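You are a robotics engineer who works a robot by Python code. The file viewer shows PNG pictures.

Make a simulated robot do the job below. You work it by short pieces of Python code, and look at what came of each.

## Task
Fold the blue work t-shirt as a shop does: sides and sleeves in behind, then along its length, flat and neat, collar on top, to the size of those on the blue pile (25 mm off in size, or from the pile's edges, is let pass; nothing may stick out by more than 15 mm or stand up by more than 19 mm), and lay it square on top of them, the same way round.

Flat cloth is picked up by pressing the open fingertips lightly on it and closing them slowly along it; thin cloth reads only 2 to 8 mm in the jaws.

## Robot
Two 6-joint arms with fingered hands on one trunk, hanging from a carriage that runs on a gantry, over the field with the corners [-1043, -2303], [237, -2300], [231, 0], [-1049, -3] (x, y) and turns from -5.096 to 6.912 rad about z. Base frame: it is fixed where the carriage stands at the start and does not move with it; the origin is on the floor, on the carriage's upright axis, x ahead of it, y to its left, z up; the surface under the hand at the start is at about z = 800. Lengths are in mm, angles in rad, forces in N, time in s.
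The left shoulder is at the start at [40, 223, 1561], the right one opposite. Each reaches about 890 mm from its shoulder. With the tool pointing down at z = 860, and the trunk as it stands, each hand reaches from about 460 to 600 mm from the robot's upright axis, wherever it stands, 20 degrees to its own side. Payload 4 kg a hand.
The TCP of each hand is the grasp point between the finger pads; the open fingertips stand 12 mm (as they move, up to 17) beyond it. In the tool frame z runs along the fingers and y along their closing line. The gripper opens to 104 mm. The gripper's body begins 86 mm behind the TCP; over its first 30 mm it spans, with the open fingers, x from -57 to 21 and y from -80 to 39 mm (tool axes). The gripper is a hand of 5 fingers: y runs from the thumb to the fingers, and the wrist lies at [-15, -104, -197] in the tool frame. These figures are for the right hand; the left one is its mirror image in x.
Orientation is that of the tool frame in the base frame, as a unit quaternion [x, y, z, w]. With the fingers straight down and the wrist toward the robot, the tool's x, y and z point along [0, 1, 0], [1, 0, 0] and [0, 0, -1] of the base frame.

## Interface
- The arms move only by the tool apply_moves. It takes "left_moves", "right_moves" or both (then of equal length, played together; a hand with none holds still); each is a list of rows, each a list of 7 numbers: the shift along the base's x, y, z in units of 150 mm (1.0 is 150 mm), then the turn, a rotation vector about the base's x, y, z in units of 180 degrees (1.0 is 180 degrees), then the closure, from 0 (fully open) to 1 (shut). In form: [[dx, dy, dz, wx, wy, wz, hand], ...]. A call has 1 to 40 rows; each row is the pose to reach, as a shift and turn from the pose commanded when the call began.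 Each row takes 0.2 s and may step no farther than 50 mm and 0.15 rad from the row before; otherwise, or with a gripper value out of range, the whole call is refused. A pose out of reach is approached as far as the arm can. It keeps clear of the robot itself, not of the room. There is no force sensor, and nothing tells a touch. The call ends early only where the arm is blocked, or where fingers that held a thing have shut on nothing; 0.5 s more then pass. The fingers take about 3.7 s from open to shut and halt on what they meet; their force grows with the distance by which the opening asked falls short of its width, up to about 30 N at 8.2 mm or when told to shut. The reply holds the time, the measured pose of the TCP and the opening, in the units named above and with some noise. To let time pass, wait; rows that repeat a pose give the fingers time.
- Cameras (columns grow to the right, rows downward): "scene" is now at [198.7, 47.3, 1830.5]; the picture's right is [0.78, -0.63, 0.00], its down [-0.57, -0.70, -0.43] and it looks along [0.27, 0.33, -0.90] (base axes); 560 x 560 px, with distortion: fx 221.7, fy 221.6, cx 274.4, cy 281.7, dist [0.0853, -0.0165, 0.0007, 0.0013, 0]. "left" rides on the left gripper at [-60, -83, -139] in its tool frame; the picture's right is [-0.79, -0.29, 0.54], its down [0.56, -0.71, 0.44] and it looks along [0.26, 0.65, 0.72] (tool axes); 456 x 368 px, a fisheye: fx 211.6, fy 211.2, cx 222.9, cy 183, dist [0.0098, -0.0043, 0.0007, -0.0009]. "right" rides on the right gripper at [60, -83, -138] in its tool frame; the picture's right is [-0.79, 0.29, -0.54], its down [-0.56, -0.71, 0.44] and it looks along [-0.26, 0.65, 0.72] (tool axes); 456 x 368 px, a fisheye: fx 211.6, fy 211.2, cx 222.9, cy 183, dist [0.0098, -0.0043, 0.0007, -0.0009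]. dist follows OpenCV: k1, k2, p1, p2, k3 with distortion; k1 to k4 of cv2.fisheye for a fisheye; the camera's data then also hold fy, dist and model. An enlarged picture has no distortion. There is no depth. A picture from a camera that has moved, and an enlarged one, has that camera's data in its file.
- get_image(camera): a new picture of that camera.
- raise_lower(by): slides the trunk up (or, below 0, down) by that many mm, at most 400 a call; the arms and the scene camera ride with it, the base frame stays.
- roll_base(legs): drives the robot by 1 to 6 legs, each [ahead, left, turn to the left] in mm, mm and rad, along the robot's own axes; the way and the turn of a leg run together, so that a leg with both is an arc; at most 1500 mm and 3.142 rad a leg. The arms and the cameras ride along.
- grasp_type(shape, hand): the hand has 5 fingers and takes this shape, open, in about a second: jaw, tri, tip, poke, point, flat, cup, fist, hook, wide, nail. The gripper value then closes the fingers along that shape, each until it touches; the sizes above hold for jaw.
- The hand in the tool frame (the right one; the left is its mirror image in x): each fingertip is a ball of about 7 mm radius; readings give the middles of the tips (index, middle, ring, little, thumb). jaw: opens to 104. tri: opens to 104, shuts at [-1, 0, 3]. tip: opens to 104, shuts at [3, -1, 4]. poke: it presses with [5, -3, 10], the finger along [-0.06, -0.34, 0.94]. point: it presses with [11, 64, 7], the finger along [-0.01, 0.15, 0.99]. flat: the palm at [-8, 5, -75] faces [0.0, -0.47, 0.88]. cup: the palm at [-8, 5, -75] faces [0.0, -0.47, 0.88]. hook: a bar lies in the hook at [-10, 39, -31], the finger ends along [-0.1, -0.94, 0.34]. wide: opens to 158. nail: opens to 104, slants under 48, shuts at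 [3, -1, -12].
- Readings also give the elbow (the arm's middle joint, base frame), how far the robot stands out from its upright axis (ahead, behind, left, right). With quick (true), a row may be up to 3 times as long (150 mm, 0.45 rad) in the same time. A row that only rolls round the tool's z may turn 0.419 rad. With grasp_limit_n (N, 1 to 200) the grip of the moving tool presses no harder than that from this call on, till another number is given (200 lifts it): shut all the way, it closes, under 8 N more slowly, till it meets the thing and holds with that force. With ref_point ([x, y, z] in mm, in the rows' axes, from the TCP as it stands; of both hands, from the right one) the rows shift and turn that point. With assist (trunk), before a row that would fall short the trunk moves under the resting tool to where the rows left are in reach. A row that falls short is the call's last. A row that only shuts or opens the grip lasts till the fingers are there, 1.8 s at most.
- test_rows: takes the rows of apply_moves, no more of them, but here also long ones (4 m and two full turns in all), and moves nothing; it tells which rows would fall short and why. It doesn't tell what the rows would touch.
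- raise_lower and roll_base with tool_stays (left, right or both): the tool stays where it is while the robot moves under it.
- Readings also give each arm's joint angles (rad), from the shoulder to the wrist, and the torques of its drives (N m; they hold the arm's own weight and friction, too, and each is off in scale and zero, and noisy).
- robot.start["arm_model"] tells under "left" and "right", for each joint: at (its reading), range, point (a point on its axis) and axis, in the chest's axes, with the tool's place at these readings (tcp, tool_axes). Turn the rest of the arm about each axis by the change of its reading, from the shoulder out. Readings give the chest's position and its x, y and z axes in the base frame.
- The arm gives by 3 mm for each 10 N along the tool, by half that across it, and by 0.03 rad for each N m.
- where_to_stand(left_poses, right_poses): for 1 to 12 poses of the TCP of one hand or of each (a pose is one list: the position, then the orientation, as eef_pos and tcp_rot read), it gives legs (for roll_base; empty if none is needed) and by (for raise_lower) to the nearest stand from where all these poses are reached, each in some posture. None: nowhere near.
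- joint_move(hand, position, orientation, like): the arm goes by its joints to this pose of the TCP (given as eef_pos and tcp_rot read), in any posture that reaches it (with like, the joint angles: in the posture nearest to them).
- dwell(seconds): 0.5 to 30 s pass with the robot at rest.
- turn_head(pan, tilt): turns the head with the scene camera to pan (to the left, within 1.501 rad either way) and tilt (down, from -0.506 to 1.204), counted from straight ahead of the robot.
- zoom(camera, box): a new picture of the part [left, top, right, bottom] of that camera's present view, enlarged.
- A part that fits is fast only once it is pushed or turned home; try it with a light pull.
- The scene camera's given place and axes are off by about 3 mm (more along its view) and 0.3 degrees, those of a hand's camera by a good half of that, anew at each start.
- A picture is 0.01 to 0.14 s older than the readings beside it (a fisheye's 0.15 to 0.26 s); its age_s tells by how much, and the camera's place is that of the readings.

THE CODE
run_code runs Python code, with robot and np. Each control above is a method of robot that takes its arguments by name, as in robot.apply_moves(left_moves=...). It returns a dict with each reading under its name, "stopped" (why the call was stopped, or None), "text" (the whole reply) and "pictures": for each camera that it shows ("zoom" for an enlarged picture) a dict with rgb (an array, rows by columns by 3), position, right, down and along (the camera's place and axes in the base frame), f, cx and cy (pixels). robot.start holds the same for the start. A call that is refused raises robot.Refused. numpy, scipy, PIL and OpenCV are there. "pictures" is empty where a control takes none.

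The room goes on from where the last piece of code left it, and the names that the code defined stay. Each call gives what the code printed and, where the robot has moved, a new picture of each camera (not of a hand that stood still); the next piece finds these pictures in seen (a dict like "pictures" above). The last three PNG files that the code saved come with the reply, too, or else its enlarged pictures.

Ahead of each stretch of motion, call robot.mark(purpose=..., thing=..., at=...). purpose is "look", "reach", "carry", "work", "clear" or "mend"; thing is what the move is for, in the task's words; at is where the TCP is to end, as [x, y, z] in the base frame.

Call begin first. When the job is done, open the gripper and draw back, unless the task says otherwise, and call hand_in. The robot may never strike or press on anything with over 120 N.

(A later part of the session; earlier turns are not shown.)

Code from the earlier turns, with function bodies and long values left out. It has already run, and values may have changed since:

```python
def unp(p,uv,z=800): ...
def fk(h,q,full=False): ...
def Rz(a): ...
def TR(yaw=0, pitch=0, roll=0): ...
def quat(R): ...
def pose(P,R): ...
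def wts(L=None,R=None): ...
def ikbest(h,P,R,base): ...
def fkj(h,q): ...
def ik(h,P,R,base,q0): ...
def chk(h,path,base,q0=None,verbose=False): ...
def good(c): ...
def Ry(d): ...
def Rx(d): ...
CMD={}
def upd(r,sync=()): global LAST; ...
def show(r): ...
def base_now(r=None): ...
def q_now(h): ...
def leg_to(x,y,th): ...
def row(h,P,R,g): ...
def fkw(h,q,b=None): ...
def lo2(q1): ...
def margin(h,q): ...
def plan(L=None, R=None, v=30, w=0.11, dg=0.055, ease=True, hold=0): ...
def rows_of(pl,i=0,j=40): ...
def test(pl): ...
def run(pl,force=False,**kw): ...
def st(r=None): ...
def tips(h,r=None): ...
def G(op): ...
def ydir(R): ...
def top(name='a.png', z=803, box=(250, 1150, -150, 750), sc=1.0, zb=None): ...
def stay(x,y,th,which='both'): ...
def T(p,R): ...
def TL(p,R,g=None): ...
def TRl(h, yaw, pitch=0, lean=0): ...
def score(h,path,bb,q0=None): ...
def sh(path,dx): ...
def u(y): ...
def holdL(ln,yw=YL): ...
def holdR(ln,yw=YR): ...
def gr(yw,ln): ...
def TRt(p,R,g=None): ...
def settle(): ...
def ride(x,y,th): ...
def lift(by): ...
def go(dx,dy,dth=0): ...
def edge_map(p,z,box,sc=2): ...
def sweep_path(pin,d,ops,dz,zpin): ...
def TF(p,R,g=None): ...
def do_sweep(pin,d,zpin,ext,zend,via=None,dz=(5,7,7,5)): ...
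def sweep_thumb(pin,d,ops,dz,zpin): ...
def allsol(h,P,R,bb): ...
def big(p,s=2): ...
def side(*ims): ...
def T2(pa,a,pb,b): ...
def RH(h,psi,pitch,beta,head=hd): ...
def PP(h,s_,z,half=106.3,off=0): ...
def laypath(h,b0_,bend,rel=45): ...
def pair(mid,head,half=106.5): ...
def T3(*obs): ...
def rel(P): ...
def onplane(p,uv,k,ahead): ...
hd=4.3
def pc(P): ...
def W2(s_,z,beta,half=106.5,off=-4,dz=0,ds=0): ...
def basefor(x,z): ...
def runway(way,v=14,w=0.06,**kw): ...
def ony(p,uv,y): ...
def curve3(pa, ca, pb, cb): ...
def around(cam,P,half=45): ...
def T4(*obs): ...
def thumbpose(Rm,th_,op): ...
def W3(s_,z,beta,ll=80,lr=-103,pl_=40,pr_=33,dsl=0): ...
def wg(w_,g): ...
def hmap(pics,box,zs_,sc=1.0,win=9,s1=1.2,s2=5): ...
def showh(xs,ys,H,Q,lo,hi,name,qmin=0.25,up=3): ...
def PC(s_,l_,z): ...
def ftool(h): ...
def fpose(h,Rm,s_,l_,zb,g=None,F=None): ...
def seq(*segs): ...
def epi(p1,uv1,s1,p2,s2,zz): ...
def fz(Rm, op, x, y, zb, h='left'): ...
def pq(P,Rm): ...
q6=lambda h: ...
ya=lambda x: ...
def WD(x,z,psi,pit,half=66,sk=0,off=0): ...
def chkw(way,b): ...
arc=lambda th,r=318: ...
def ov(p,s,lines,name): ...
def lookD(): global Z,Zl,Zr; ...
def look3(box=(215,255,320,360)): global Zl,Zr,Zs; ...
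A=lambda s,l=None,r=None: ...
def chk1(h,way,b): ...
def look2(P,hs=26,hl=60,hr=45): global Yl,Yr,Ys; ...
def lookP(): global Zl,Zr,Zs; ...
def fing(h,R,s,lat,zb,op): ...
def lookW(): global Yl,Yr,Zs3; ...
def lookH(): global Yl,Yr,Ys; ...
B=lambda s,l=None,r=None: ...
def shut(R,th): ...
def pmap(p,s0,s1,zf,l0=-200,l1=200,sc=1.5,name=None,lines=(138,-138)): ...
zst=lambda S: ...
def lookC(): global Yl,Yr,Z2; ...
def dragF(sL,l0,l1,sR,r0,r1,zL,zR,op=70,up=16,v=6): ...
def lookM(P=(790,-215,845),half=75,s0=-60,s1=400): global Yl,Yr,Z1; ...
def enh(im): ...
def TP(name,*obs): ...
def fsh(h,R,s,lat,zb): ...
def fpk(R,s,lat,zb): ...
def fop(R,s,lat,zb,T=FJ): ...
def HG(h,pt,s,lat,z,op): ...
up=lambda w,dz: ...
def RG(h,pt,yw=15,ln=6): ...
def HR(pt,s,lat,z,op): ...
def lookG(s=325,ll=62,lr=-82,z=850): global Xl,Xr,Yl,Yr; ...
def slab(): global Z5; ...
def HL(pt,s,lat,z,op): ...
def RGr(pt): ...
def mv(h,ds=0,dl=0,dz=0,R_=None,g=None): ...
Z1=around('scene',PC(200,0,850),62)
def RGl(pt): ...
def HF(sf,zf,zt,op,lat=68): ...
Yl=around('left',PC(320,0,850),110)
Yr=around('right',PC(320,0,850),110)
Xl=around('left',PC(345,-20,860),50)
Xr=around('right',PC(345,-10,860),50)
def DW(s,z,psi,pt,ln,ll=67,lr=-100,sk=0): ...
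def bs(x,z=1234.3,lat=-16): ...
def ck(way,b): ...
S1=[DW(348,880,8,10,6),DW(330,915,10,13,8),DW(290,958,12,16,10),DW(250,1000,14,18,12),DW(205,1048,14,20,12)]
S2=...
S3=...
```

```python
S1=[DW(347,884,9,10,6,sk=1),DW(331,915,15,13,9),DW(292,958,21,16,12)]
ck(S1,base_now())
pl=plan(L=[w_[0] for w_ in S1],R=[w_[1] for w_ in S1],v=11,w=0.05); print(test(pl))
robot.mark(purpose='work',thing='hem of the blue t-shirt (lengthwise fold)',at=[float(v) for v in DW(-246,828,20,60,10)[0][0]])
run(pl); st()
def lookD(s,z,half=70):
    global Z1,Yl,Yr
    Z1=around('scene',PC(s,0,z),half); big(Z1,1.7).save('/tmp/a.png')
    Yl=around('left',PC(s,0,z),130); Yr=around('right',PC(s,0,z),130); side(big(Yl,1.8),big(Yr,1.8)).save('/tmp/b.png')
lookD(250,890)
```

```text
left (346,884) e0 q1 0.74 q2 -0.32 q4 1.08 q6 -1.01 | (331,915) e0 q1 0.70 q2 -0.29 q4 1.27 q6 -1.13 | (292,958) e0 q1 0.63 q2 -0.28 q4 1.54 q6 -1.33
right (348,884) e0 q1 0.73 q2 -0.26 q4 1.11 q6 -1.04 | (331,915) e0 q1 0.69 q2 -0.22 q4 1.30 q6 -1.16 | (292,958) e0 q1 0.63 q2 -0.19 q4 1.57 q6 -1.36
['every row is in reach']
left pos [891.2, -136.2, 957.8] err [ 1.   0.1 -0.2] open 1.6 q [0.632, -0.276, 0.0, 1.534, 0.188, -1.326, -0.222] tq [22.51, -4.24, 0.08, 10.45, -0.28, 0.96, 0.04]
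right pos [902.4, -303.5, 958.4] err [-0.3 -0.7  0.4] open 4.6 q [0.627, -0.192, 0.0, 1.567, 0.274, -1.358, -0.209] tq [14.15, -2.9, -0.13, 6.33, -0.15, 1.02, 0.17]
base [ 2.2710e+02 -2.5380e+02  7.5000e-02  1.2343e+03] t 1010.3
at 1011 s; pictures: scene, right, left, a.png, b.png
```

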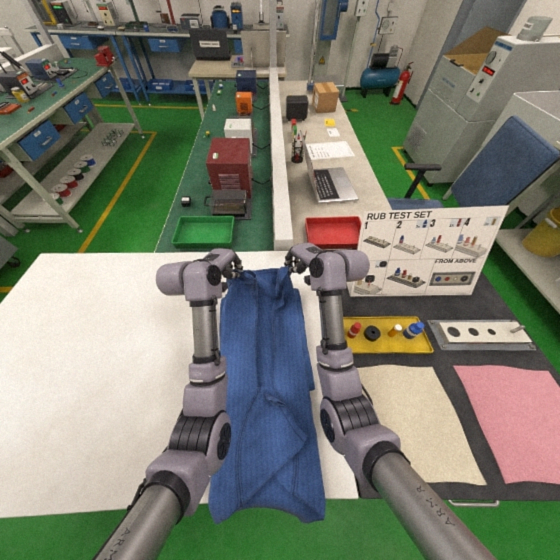

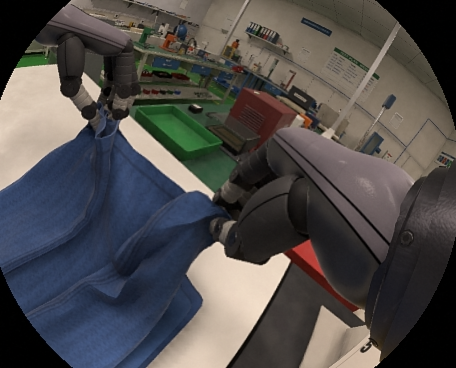

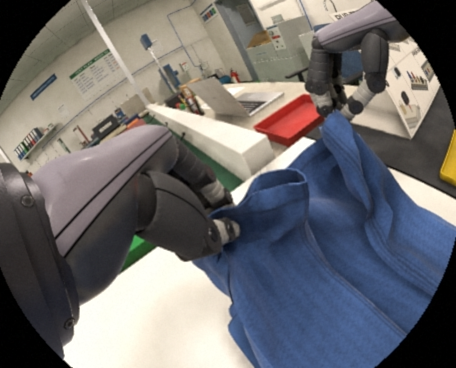

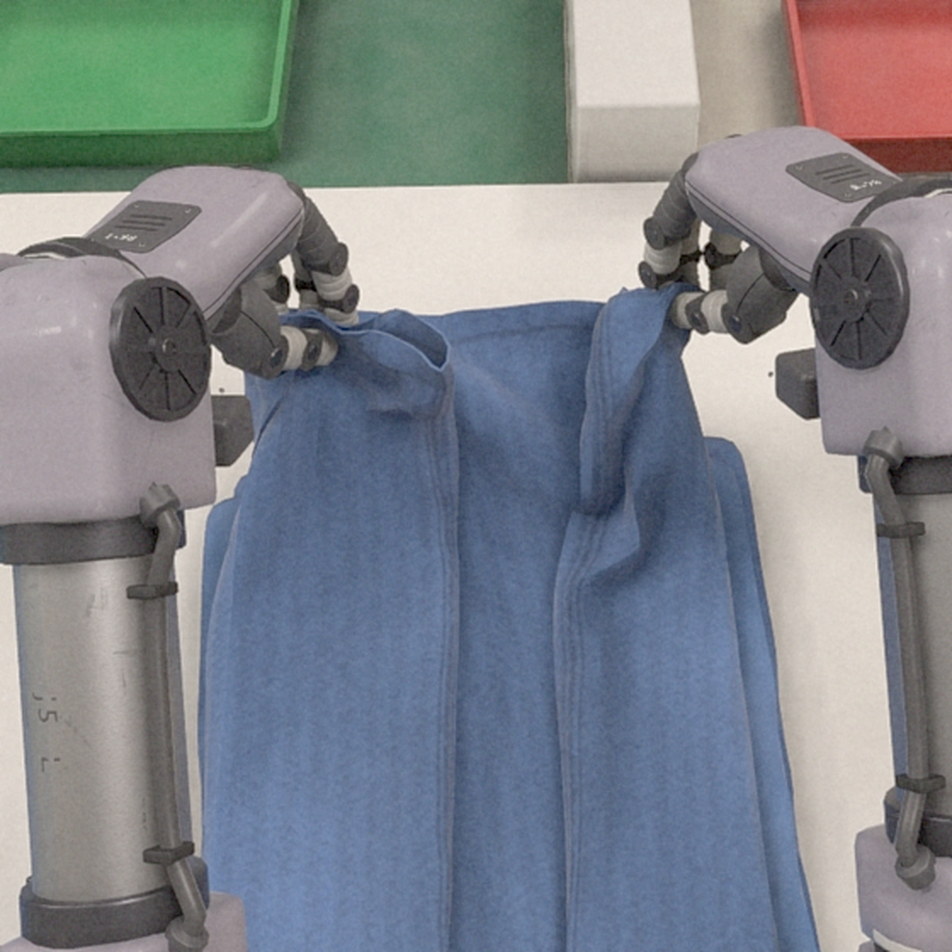

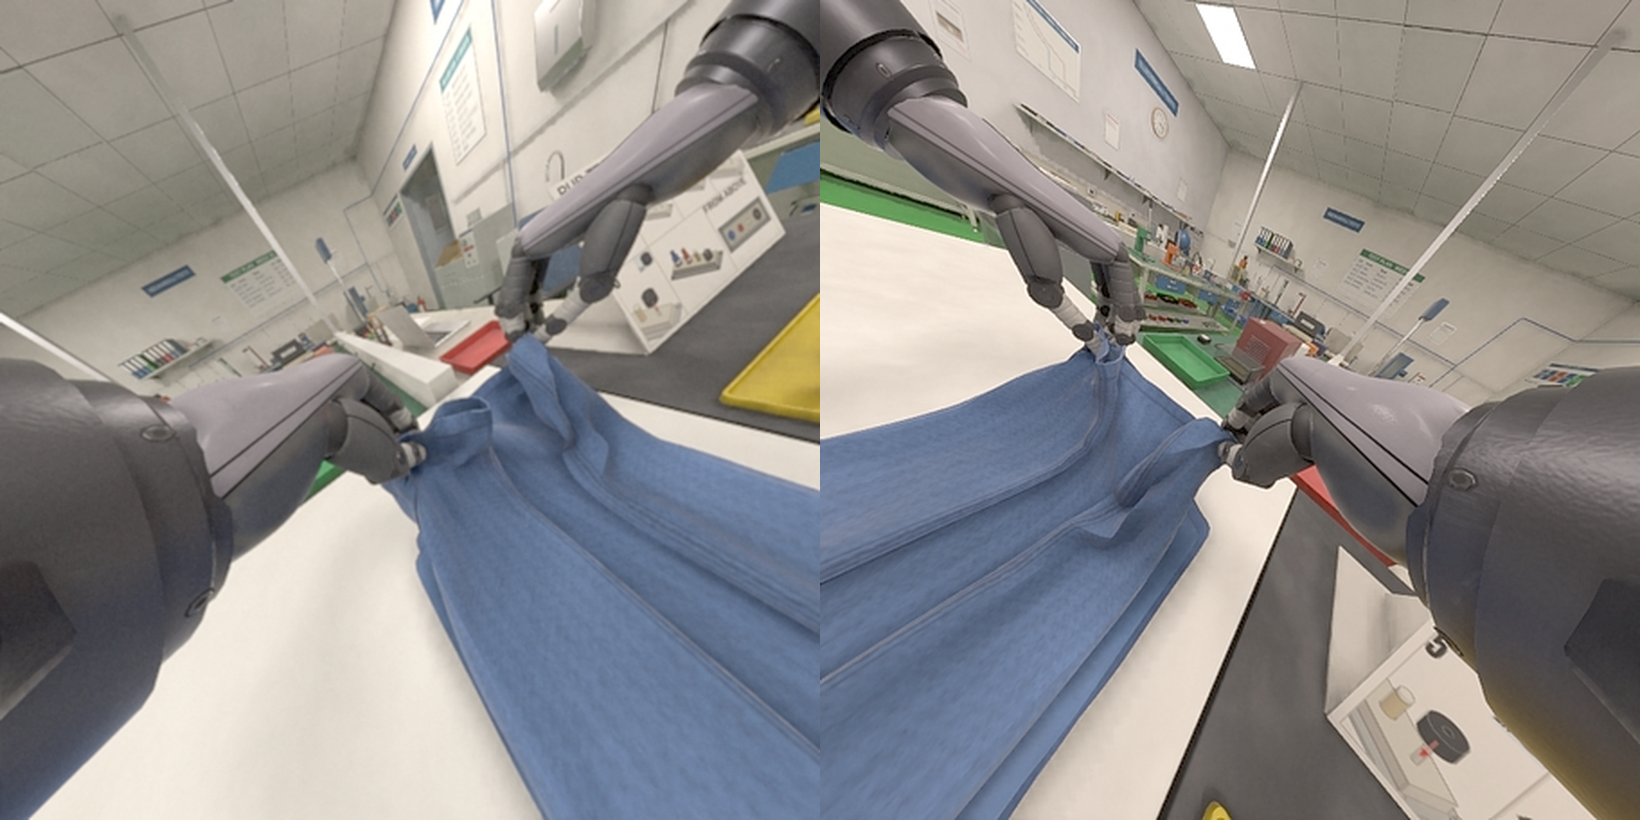

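```python
b=bs(95); ck([S1[-1],DW(250,1000,21,18,12),DW(205,1048,21,20,12),DW(150,1102,21,20,12),DW(105,1136,22,20,13)],b)
r=stay(b[0],b[1],b[2]); st()
Z6=around('scene',PC(-220,10,800),62); side(big(Z6,1.6),pmap(Z6,-360,0,806,sc=2.2)).save('/tmp/c.png')
lookD(200,890)
```

```text
left (292,958) e0 q1 1.13 q2 -0.14 q4 0.60 q6 -0.90 | (250,1000) e0 q1 0.93 q2 -0.17 q4 1.12 q6 -1.17 | (205,1048) e0 q1 0.84 q2 -0.21 q4 1.44 q6 -1.36 | (150,1102) e0 q1 0.82 q2 -0.26 q4 1.71 q6 -1.60 | (105,1136) e0 q1 0.82 q2 -0.29 q4 1.88 q6 -1.78
right (292,958) e0 q1 1.13 q2 -0.14 q4 0.60 q6 -0.90 | (250,1000) e0 q1 0.93 q2 -0.17 q4 1.12 q6 -1.17 | (205,1048) e0 q1 0.84 q2 -0.21 q4 1.44 q6 -1.36 | (150,1102) e0 q1 0.82 q2 -0.26 q4 1.71 q6 -1.60 | (105,1136) e0 q1 0.82 q2 -0.29 q4 1.88 q6 -1.78
left pos [887.6, -136.9, 958.0] err [0. 0. 0.] open 1.6 q [1.134, -0.145, 0.0, 0.599, 0.407, -0.897, -0.333] tq [29.7, -1.26, 0.09, 12.26, -0.44, 0.94, -0.08]
right pos [899.2, -303.7, 958.7] err [0. 0. 0.] open 3.0 q [1.127, -0.14, 0.0, 0.616, 0.412, -0.908, -0.332] tq [19.21, -2.74, -0.21, 6.75, -0.46, 1.03, 0.19]
base [ 9.3100e+01 -2.7960e+02  7.5000e-02  1.2343e+03] t 1014.3
at 1014 s; pictures: scene, right, left, c.png, a.png, b.png
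```

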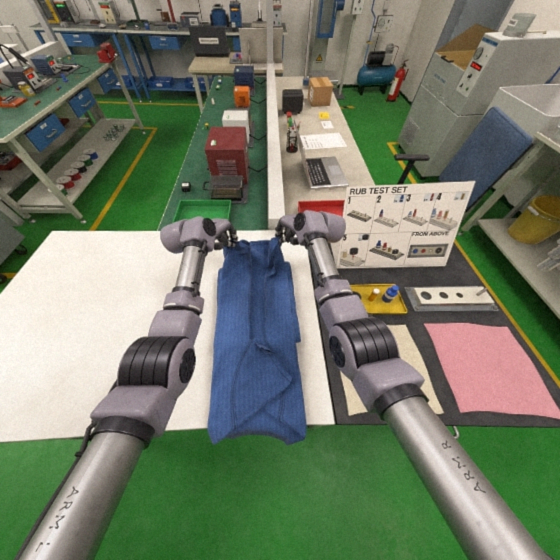

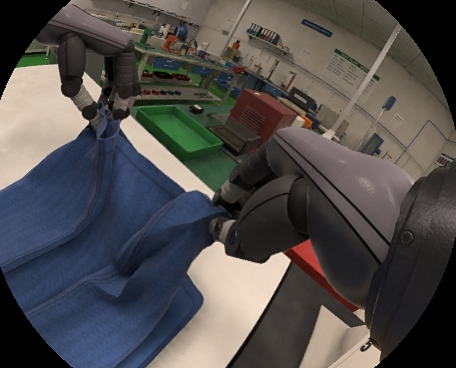

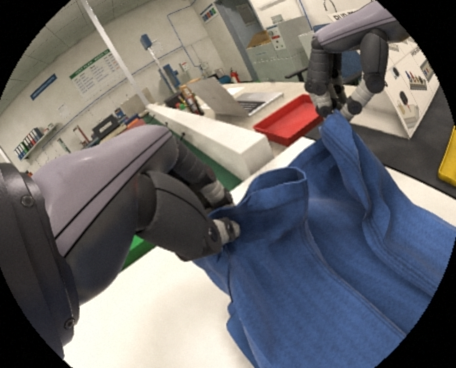

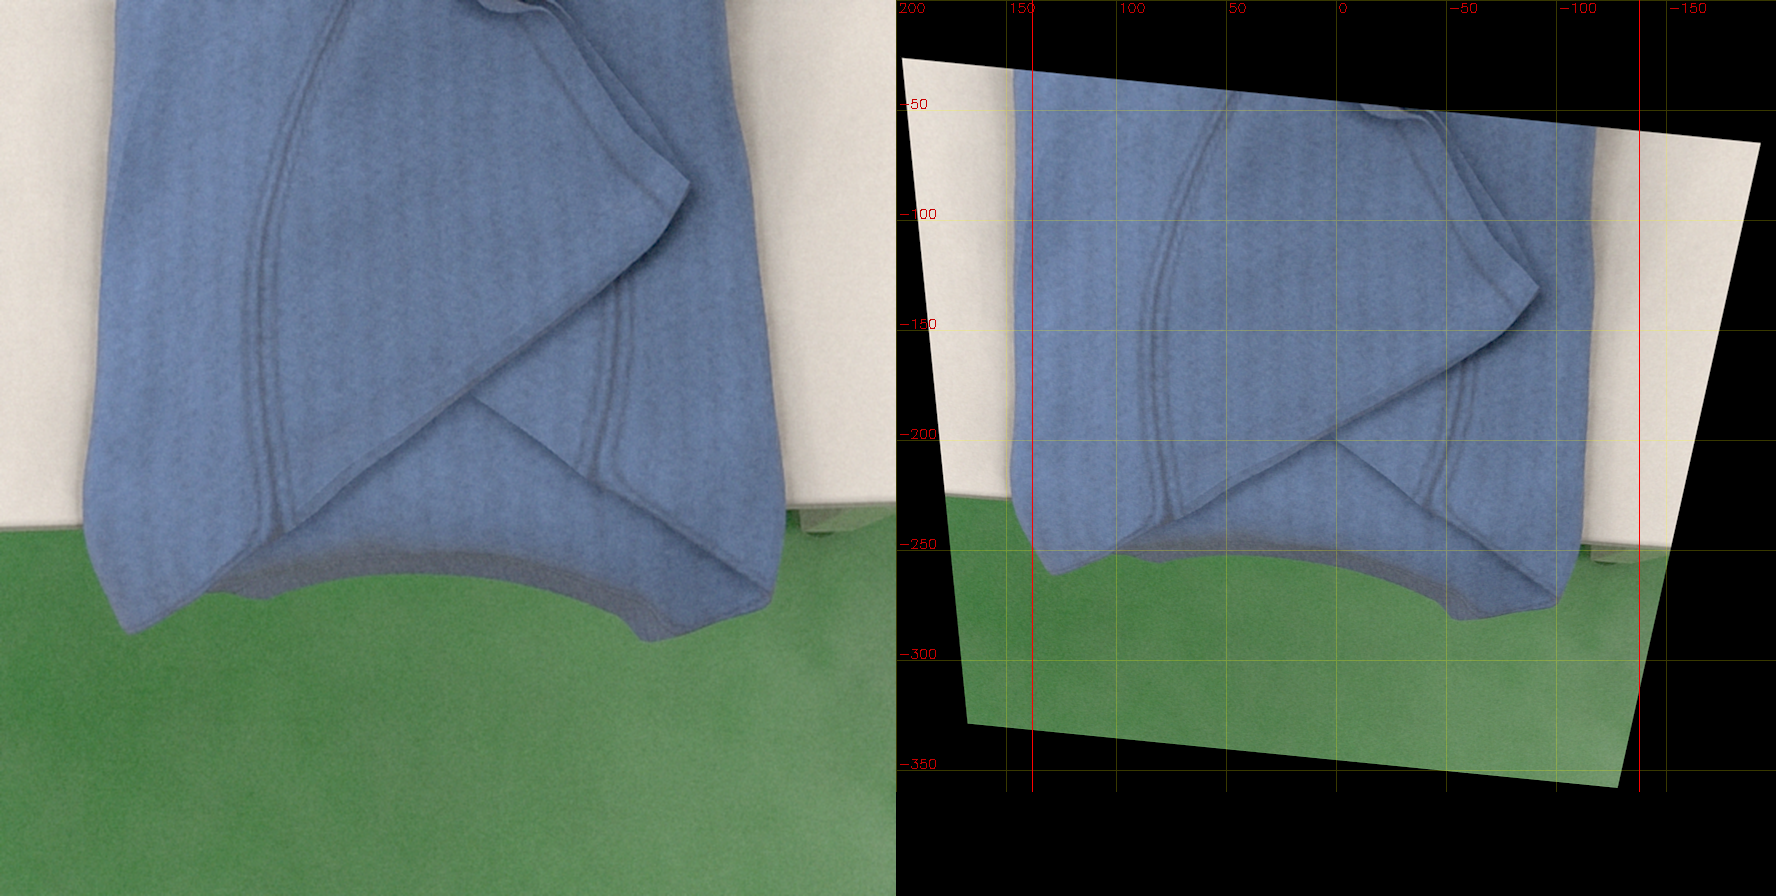

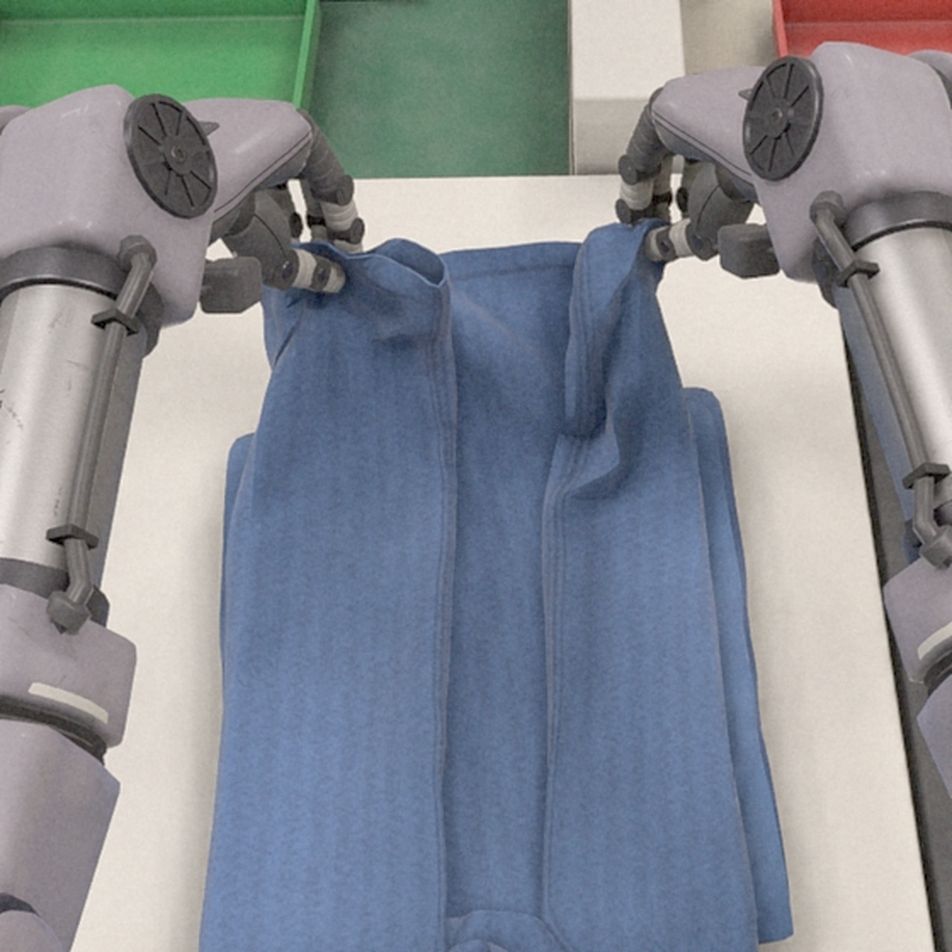

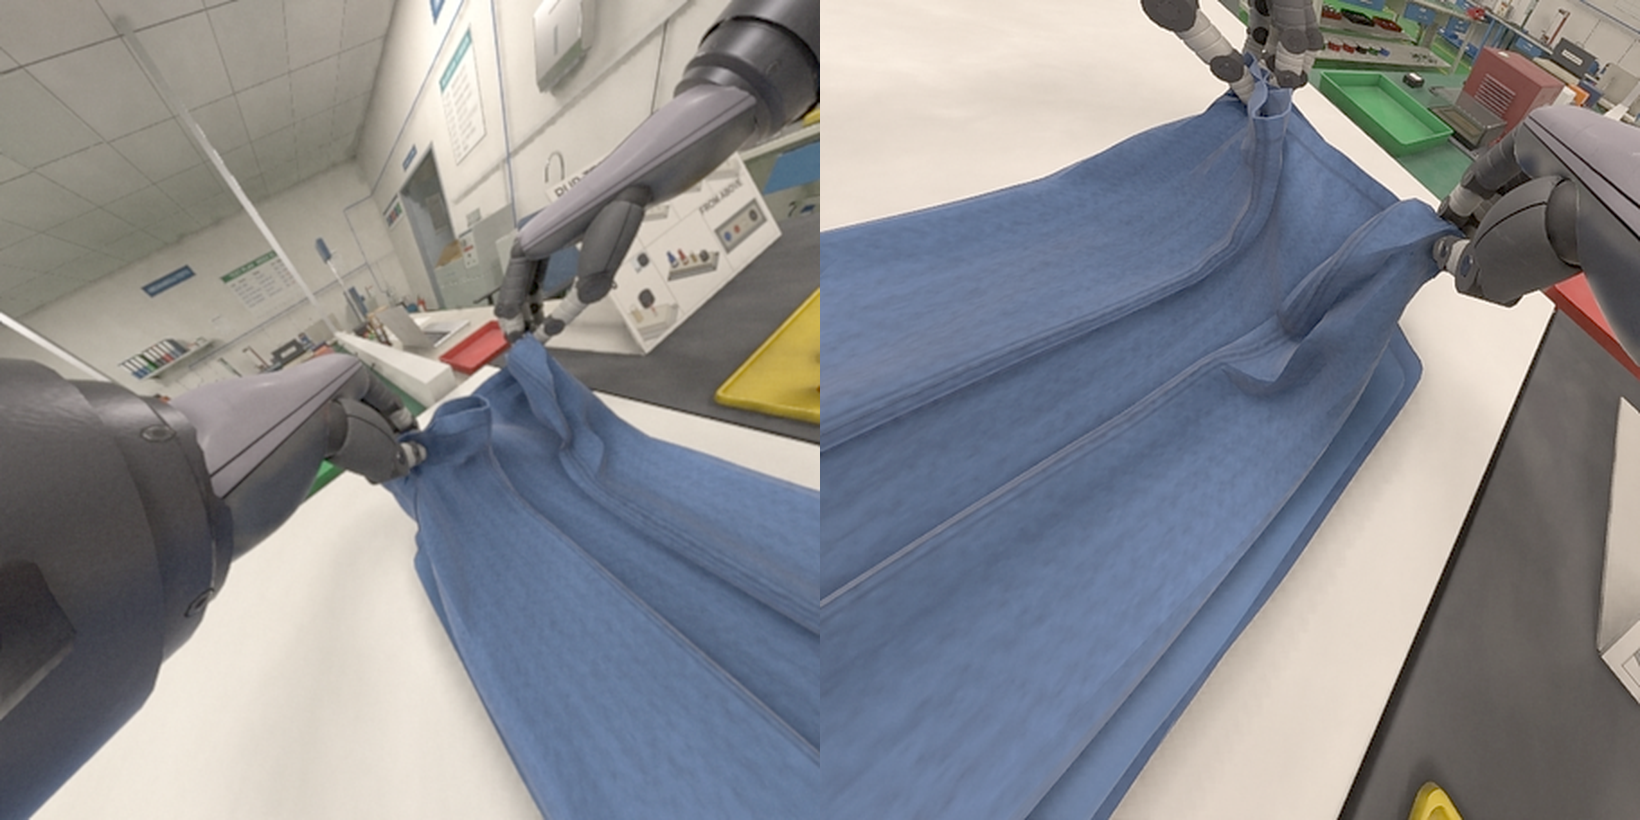

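```python
kw=dict(ll=72,lr=-96)
S2=[DW(250,1000,21,17,12,**kw),DW(207,1048,21,18,12,**kw),DW(158,1102,22,18,12,**kw),DW(120,1136,23,18,13,**kw)]
pl=plan(L=[w_[0] for w_ in S2],R=[w_[1] for w_ in S2],v=13,w=0.05); print(test(pl))
run(pl); st(); lookD(110,980,80)
```

```text
['every row is in reach']
left pos [718.5, -144.0, 1135.9] err [ 0.2  0.2 -0.1] open 1.6 q [0.871, -0.243, 0.0, 1.785, 0.265, -1.768, -0.066] tq [23.11, -2.26, -0.01, 7.95, 0.03, 0.98, 0.06]
right pos [731.1, -311.4, 1136.0] err [0.2 0.3 0. ] open 3.0 q [0.867, -0.271, 0.0, 1.782, 0.237, -1.759, -0.077] tq [15.55, -2.79, -0.51, 4.77, 0.04, 1.16, 0.21]
base [ 9.3200e+01 -2.7940e+02  7.5000e-02  1.2343e+03] t 1018.9
at 1020 s; pictures: scene, right, left, a.png, b.png
```

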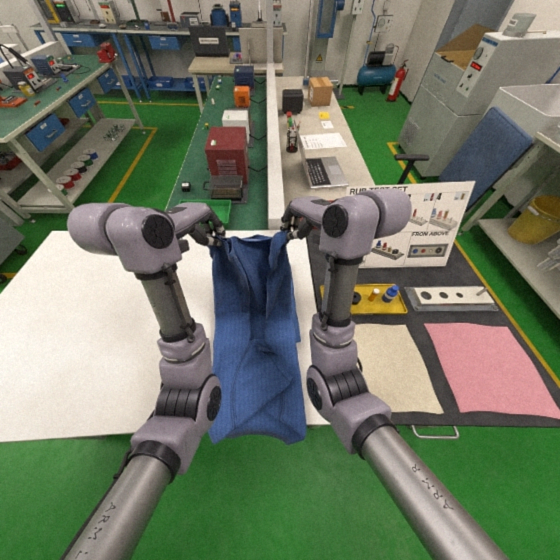

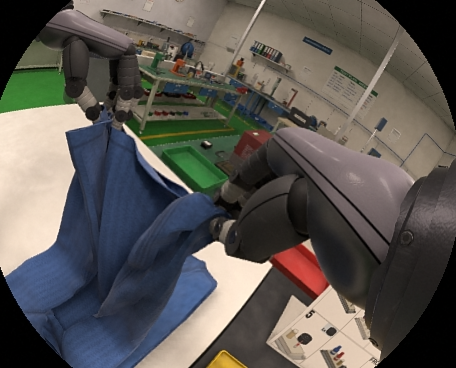

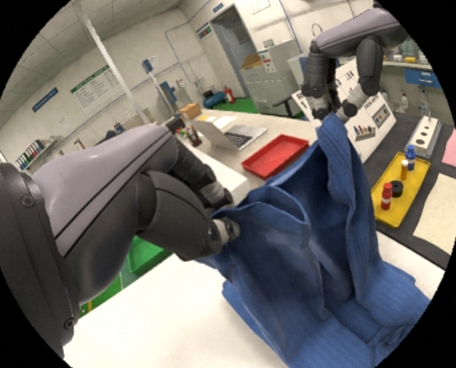

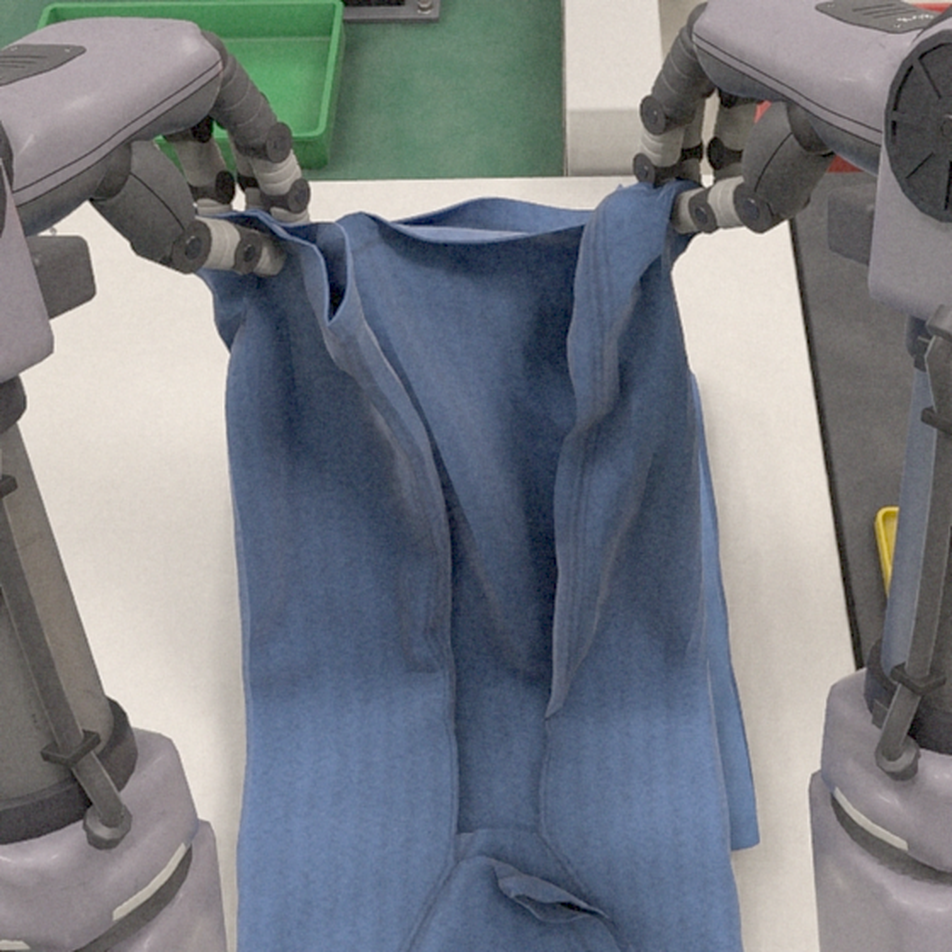

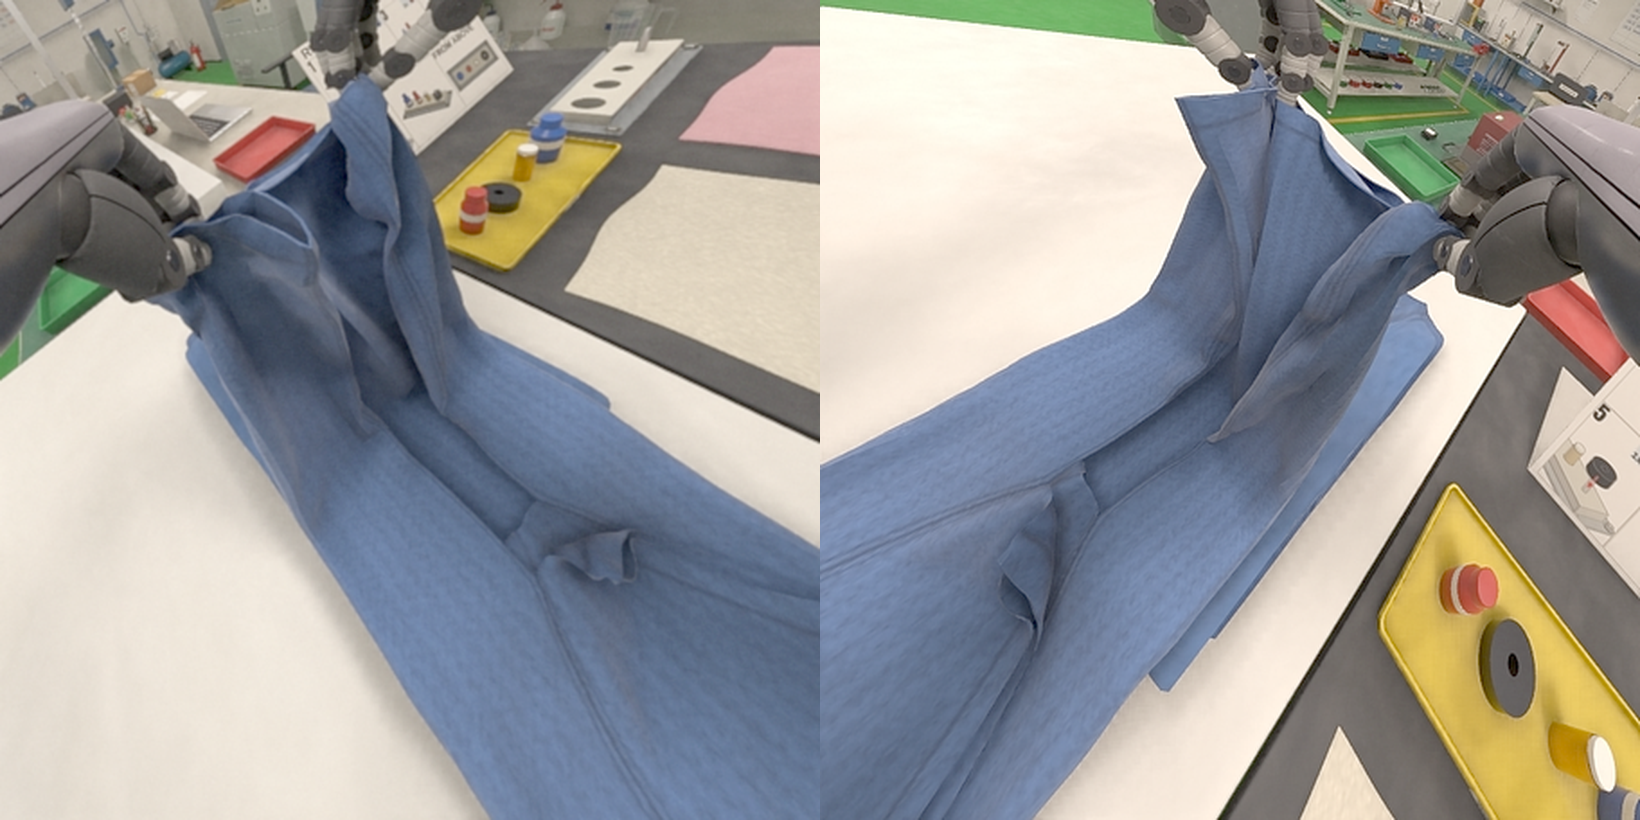

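```python
def DW2(s,z,pl_,ll_,pr_,lr_,pt,ll=74,lr=-97,sk=0):
    return ((PC(s-sk,ll,z),TRl('left',-pl_+hd,pt,ll_),None),(PC(s+sk,lr,z),TRl('right',pr_+hd,pt,lr_),None))
cur=DW2(118,1136,23,13,23,13,18)
S3=[cur,DW2(62,1143,10,18,14,16,18),DW2(15,1132,6,20,12,18,18),DW2(-32,1068,6,20,12,18,18),DW2(-78,1018,6,20,12,18,20),DW2(-125,965,6,20,12,18,22),DW2(-170,918,8,18,12,16,28),DW2(-205,880,10,14,14,14,38),DW2(-246,828,14,8,16,8,60)]
for x in (-85,-230,-330): print(x); ck(S3,bs(x,lat=-11))
```

```text
-85
left (118,1136) e0 q1 1.37 q2 -0.13 q4 0.67 q6 -1.16 | (62,1143) e0 q1 1.09 q2 -0.20 q4 1.25 q6 -1.38 | (15,1132) e0 q1 0.94 q2 -0.26 q4 1.52 q6 -1.50 | (-32,1068) e0 q1 0.71 q2 -0.31 q4 1.74 q6 -1.50 | (-78,1018) e0 q1 0.50 q2 -0.37 q4 1.92 q6 -1.44 | (-125,965) e4 q1 0.28 q2 -0.40 q4 2.05 q6 -1.35 | (-170,918) e9 q1 0.03 q2 -0.40 q4 2.15 q6 -1.17 | (-205,880) e9 q1 -0.20 q2 -0.40 q4 2.19 q6 -0.88 | (-246,828) e0 q1 -0.42 q2 -0.14 q4 2.04 q6 -0.42
right (118,1136) e0 q1 1.37 q2 -0.13 q4 0.67 q6 -1.16 | (62,1143) e0 q1 1.11 q2 -0.19 q4 1.23 q6 -1.40 | (15,1132) e0 q1 0.96 q2 -0.23 q4 1.50 q6 -1.52 | (-32,1068) e0 q1 0.73 q2 -0.27 q4 1.72 q6 -1.53 | (-78,1018) e0 q1 0.52 q2 -0.32 q4 1.91 q6 -1.49 | (-125,965) e0 q1 0.30 q2 -0.37 q4 2.05 q6 -1.40 | (-170,918) e5 q1 0.05 q2 -0.40 q4 2.16 q6 -1.20 | (-205,880) e0 q1 -0.19 q2 -0.39 q4 2.20 q6 -0.93 | (-246,828) e0 q1 -0.41 q2 -0.11 q4 2.04 q6 -0.44
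-230
left (118,1136) e163 q1 1.51 q2 -0.13 q4 0.25 q6 -0.65 | (62,1143) e46 q1 1.53 q2 -0.15 q4 0.25 q6 -0.69 | (15,1132) e5 q1 1.53 q2 -0.15 q4 0.25 q6 -0.80 | (-32,1068) e0 q1 1.11 q2 -0.18 q4 0.93 q6 -1.07 | (-78,1018) e0 q1 0.85 q2 -0.21 q4 1.25 q6 -1.11 | (-125,965) e0 q1 0.63 q2 -0.24 q4 1.47 q6 -1.09 | (-170,918) e0 q1 0.41 q2 -0.27 q4 1.64 q6 -0.96 | (-205,880) e0 q1 0.21 q2 -0.29 q4 1.73 q6 -0.73 | (-246,828) e0 q1 0.00 q2 -0.12 q4 1.68 q6 -0.37
right (118,1136) e102 q1 1.47 q2 -0.14 q4 0.33 q6 -0.64 | (62,1143) e49 q1 1.53 q2 -0.15 q4 0.25 q6 -0.71 | (15,1132) e121 q1 1.55 q2 -0.13 q4 0.25 q6 -0.85 | (-32,1068) e25 q1 1.47 q2 -0.13 q4 0.25 q6 -0.89 | (-78,1018) e61 q1 1.41 q2 -0.11 q4 0.25 q6 -0.93 | (-125,965) e93 q1 1.32 q2 -0.07 q4 0.25 q6 -0.96 | (-170,918) e126 q1 1.19 q2 0.00 q4 0.25 q6 -0.95 | (-205,880) e135 q1 0.91 q2 0.11 q4 0.25 q6 -1.02 | (-246,828) e92 q1 0.59 q2 0.05 q4 0.25 q6 -1.28
-330
left (118,1136) e187 q1 1.47 q2 -0.14 q4 0.25 q6 -0.44 | (62,1143) e130 q1 1.48 q2 -0.16 q4 0.25 q6 -0.48 | (15,1132) e87 q1 1.48 q2 -0.16 q4 0.25 q6 -0.54 | (-32,1068) e48 q1 1.41 q2 -0.16 q4 0.25 q6 -0.57 | (-78,1018) e11 q1 1.36 q2 -0.15 q4 0.25 q6 -0.59 | (-125,965) e0 q1 0.99 q2 -0.17 q4 0.82 q6 -0.78 | (-170,918) e0 q1 0.72 q2 -0.19 q4 1.13 q6 -0.75 | (-205,880) e0 q1 0.51 q2 -0.21 q4 1.29 q6 -0.57 | (-246,828) e0 q1 0.32 q2 -0.05 q4 1.27 q6 -0.36
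right (118,1136) e187 q1 1.47 q2 -0.14 q4 0.25 q6 -0.44 | (62,1143) e132 q1 1.49 q2 -0.15 q4 0.25 q6 -0.49 | (15,1132) e91 q1 1.49 q2 -0.15 q4 0.25 q6 -0.57 | (-32,1068) e53 q1 1.43 q2 -0.15 q4 0.25 q6 -0.61 | (-78,1018) e17 q1 1.49 q2 -0.13 q4 0.25 q6 -0.54 | (-125,965) e18 q1 1.30 q2 -0.12 q4 0.25 q6 -0.65 | (-170,918) e54 q1 1.21 q2 -0.08 q4 0.25 q6 -0.62 | (-205,880) e72 q1 1.05 q2 0.02 q4 0.25 q6 -0.66 | (-246,828) e45 q1 0.75 q2 0.04 q4 0.25 q6 -0.96
at 1020 s; pictures: none, as the robot has not moved
```

```python
b=bs(-82,lat=-11); r=stay(b[0],b[1],b[2]); st()
S3=[DW2(62,1141,10,16,14,14,18),DW2(18,1130,6,17,12,15,18)]
pl=plan(L=[w_[0] for w_ in S3],R=[w_[1] for w_ in S3],v=12,w=0.05); print(test(pl))
run(pl); st(); lookD(30,980,80)
```

```text
left pos [713.9, -143.9, 1135.8] err [0. 0. 0.] open 1.6 q [1.365, -0.131, 0.0, 0.677, 0.424, -1.162, -0.23] tq [29.61, -0.76, -0.03, 12.24, -0.42, 0.92, 0.02]
right pos [726.7, -311.4, 1135.5] err [0. 0. 0.] open 3.0 q [1.363, -0.127, 0.0, 0.679, 0.424, -1.162, -0.23] tq [19.9, -0.78, -0.26, 7.05, -0.37, 1.03, 0.27]
base [-8.5700e+01 -2.8770e+02  7.5000e-02  1.2343e+03] t 1024.2
['every row is in reach']
left pos [616.4, -150.3, 1129.6] err [-0.  -0.4 -0.4] open 1.6 q [0.948, -0.279, 0.0, 1.496, 0.047, -1.477, 0.112] tq [25.75, -2.77, -0.08, 9.04, -0.39, 1.06, 0.0]
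right pos [629.3, -320.7, 1130.2] err [ 0.1 -0.3  0.2] open 3.0 q [0.967, -0.244, 0.0, 1.48, 0.136, -1.503, 0.035] tq [17.5, -2.84, 0.03, 5.27, -0.15, 1.04, 0.21]
base [-8.5800e+01 -2.8790e+02  7.5000e-02  1.2343e+03] t 1026.8
at 1027 s; pictures: scene, right, left, a.png, b.png
```

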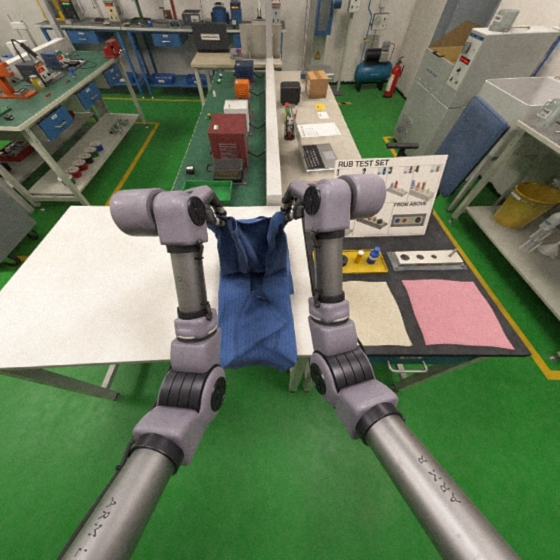

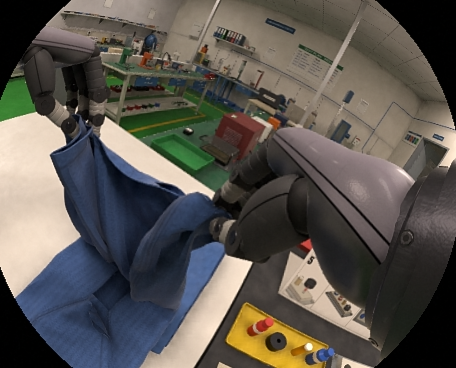

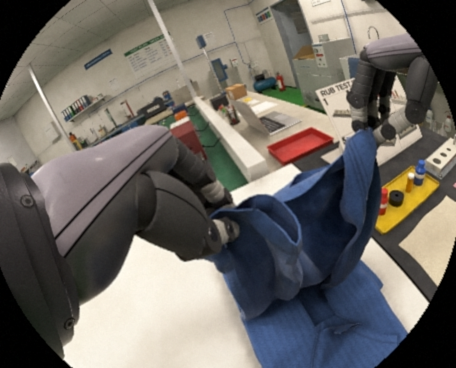

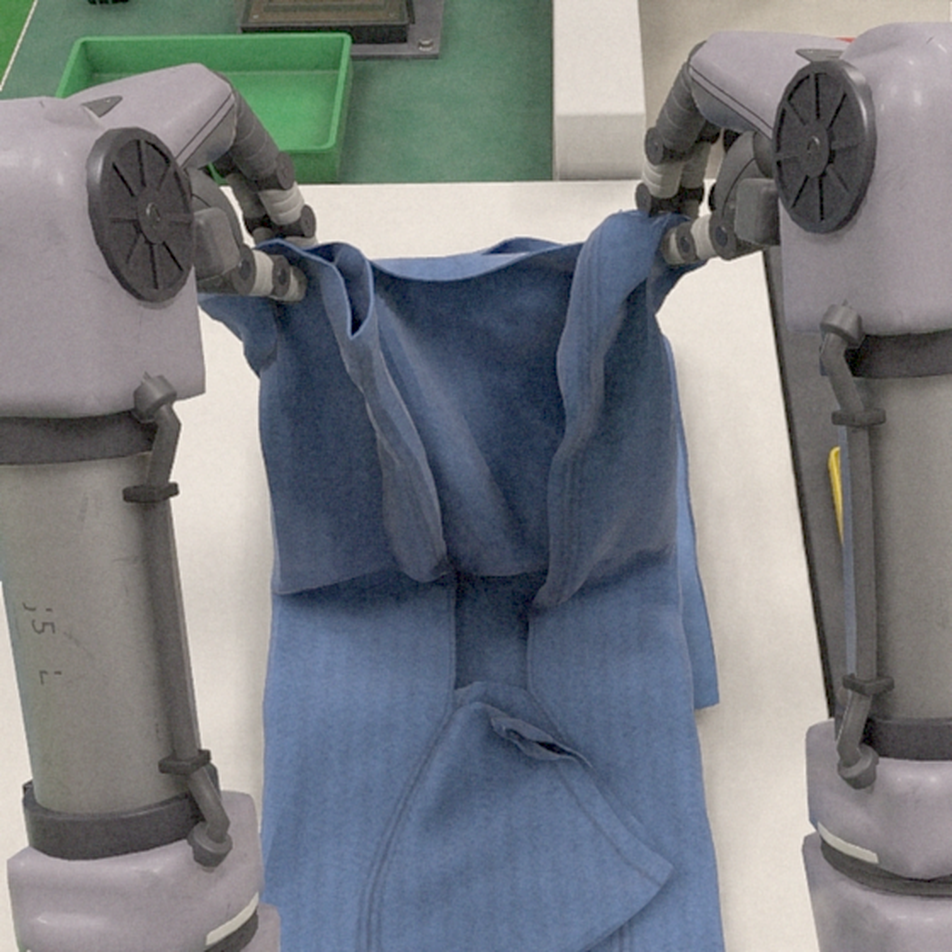

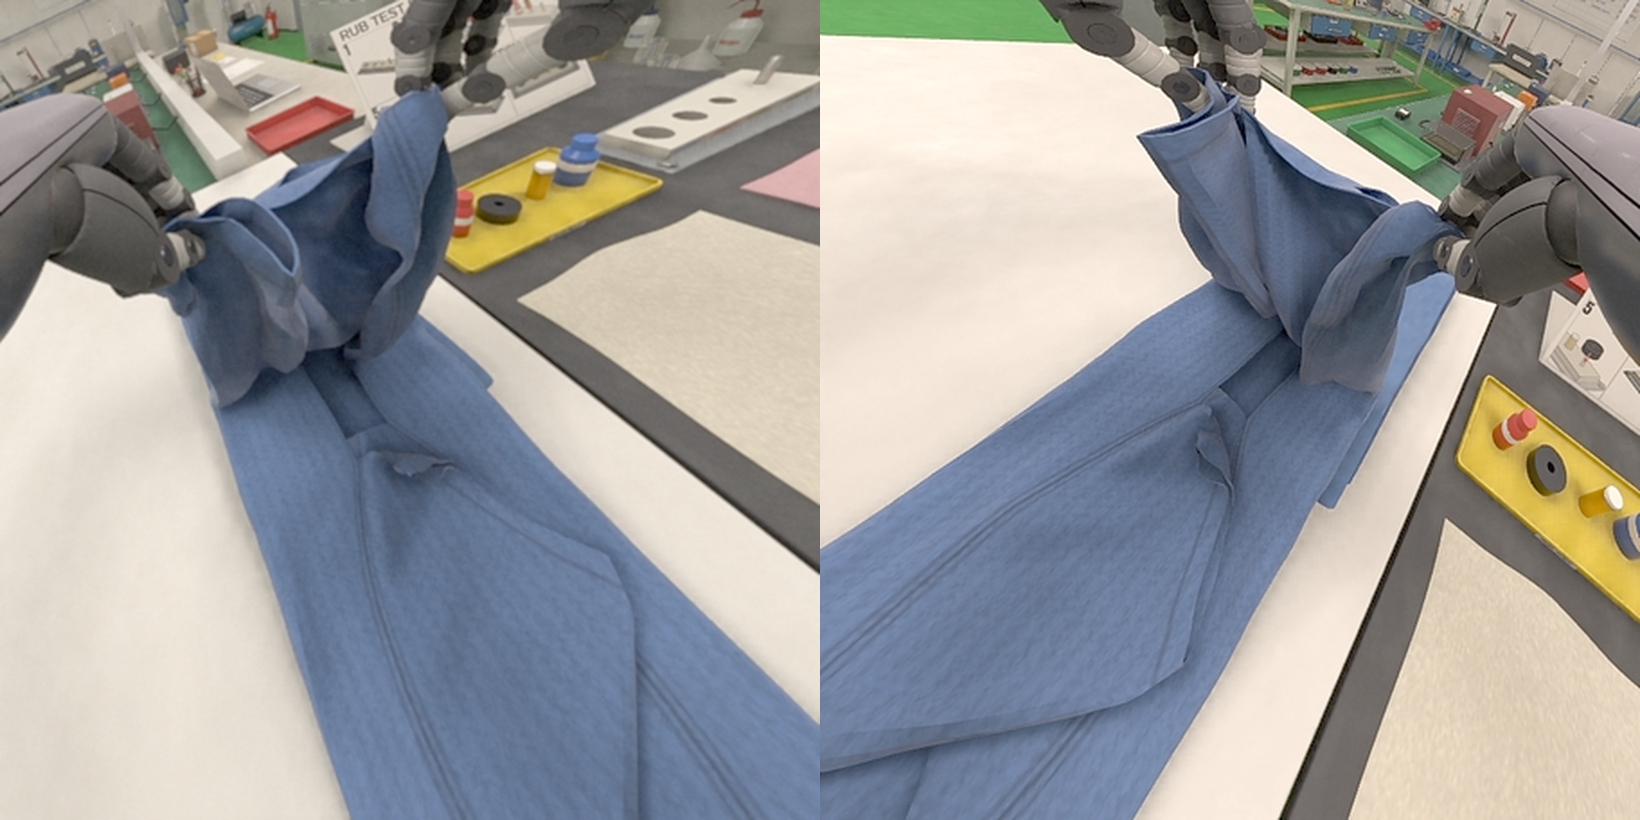

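```python
for u in ((280,597),(450,578),(535,608),(678,558)): print(np.round(pc(unp(Z1,np.array(u)/1.7,858))))
S3=[DW2(-12,1098,6,15,12,14,18,ll=77,lr=-99),DW2(-38,1066,8,15,12,14,18,ll=79,lr=-102)]
pl=plan(L=[w_[0] for w_ in S3],R=[w_[1] for w_ in S3],v=11,w=0.05); print(test(pl))
run(pl); st(); lookD(-10,950,80)
```

```text
[ 53. 130. 858.]
[ 57.  25. 858.]
[ 29. -26. 858.]
[  59. -118.  858.]
['every row is in reach']
left pos [559.9, -149.2, 1065.5] err [-0.3 -0.1 -0.5] open 1.6 q [0.71, -0.337, 0.0, 1.744, -0.007, -1.515, 0.003] tq [22.26, -3.31, -0.09, 9.01, -0.31, 1.11, -0.01]
right pos [573.5, -329.9, 1065.8] err [-0.3 -0.3 -0.2] open 3.0 q [0.724, -0.3, 0.0, 1.74, 0.077, -1.541, -0.042] tq [14.32, -3.64, 0.48, 5.4, -0.13, 1.02, 0.21]
base [-8.5800e+01 -2.8790e+02  7.5000e-02  1.2343e+03] t 1029.6
at 1030 s; pictures: scene, right, left, a.png, b.png
```

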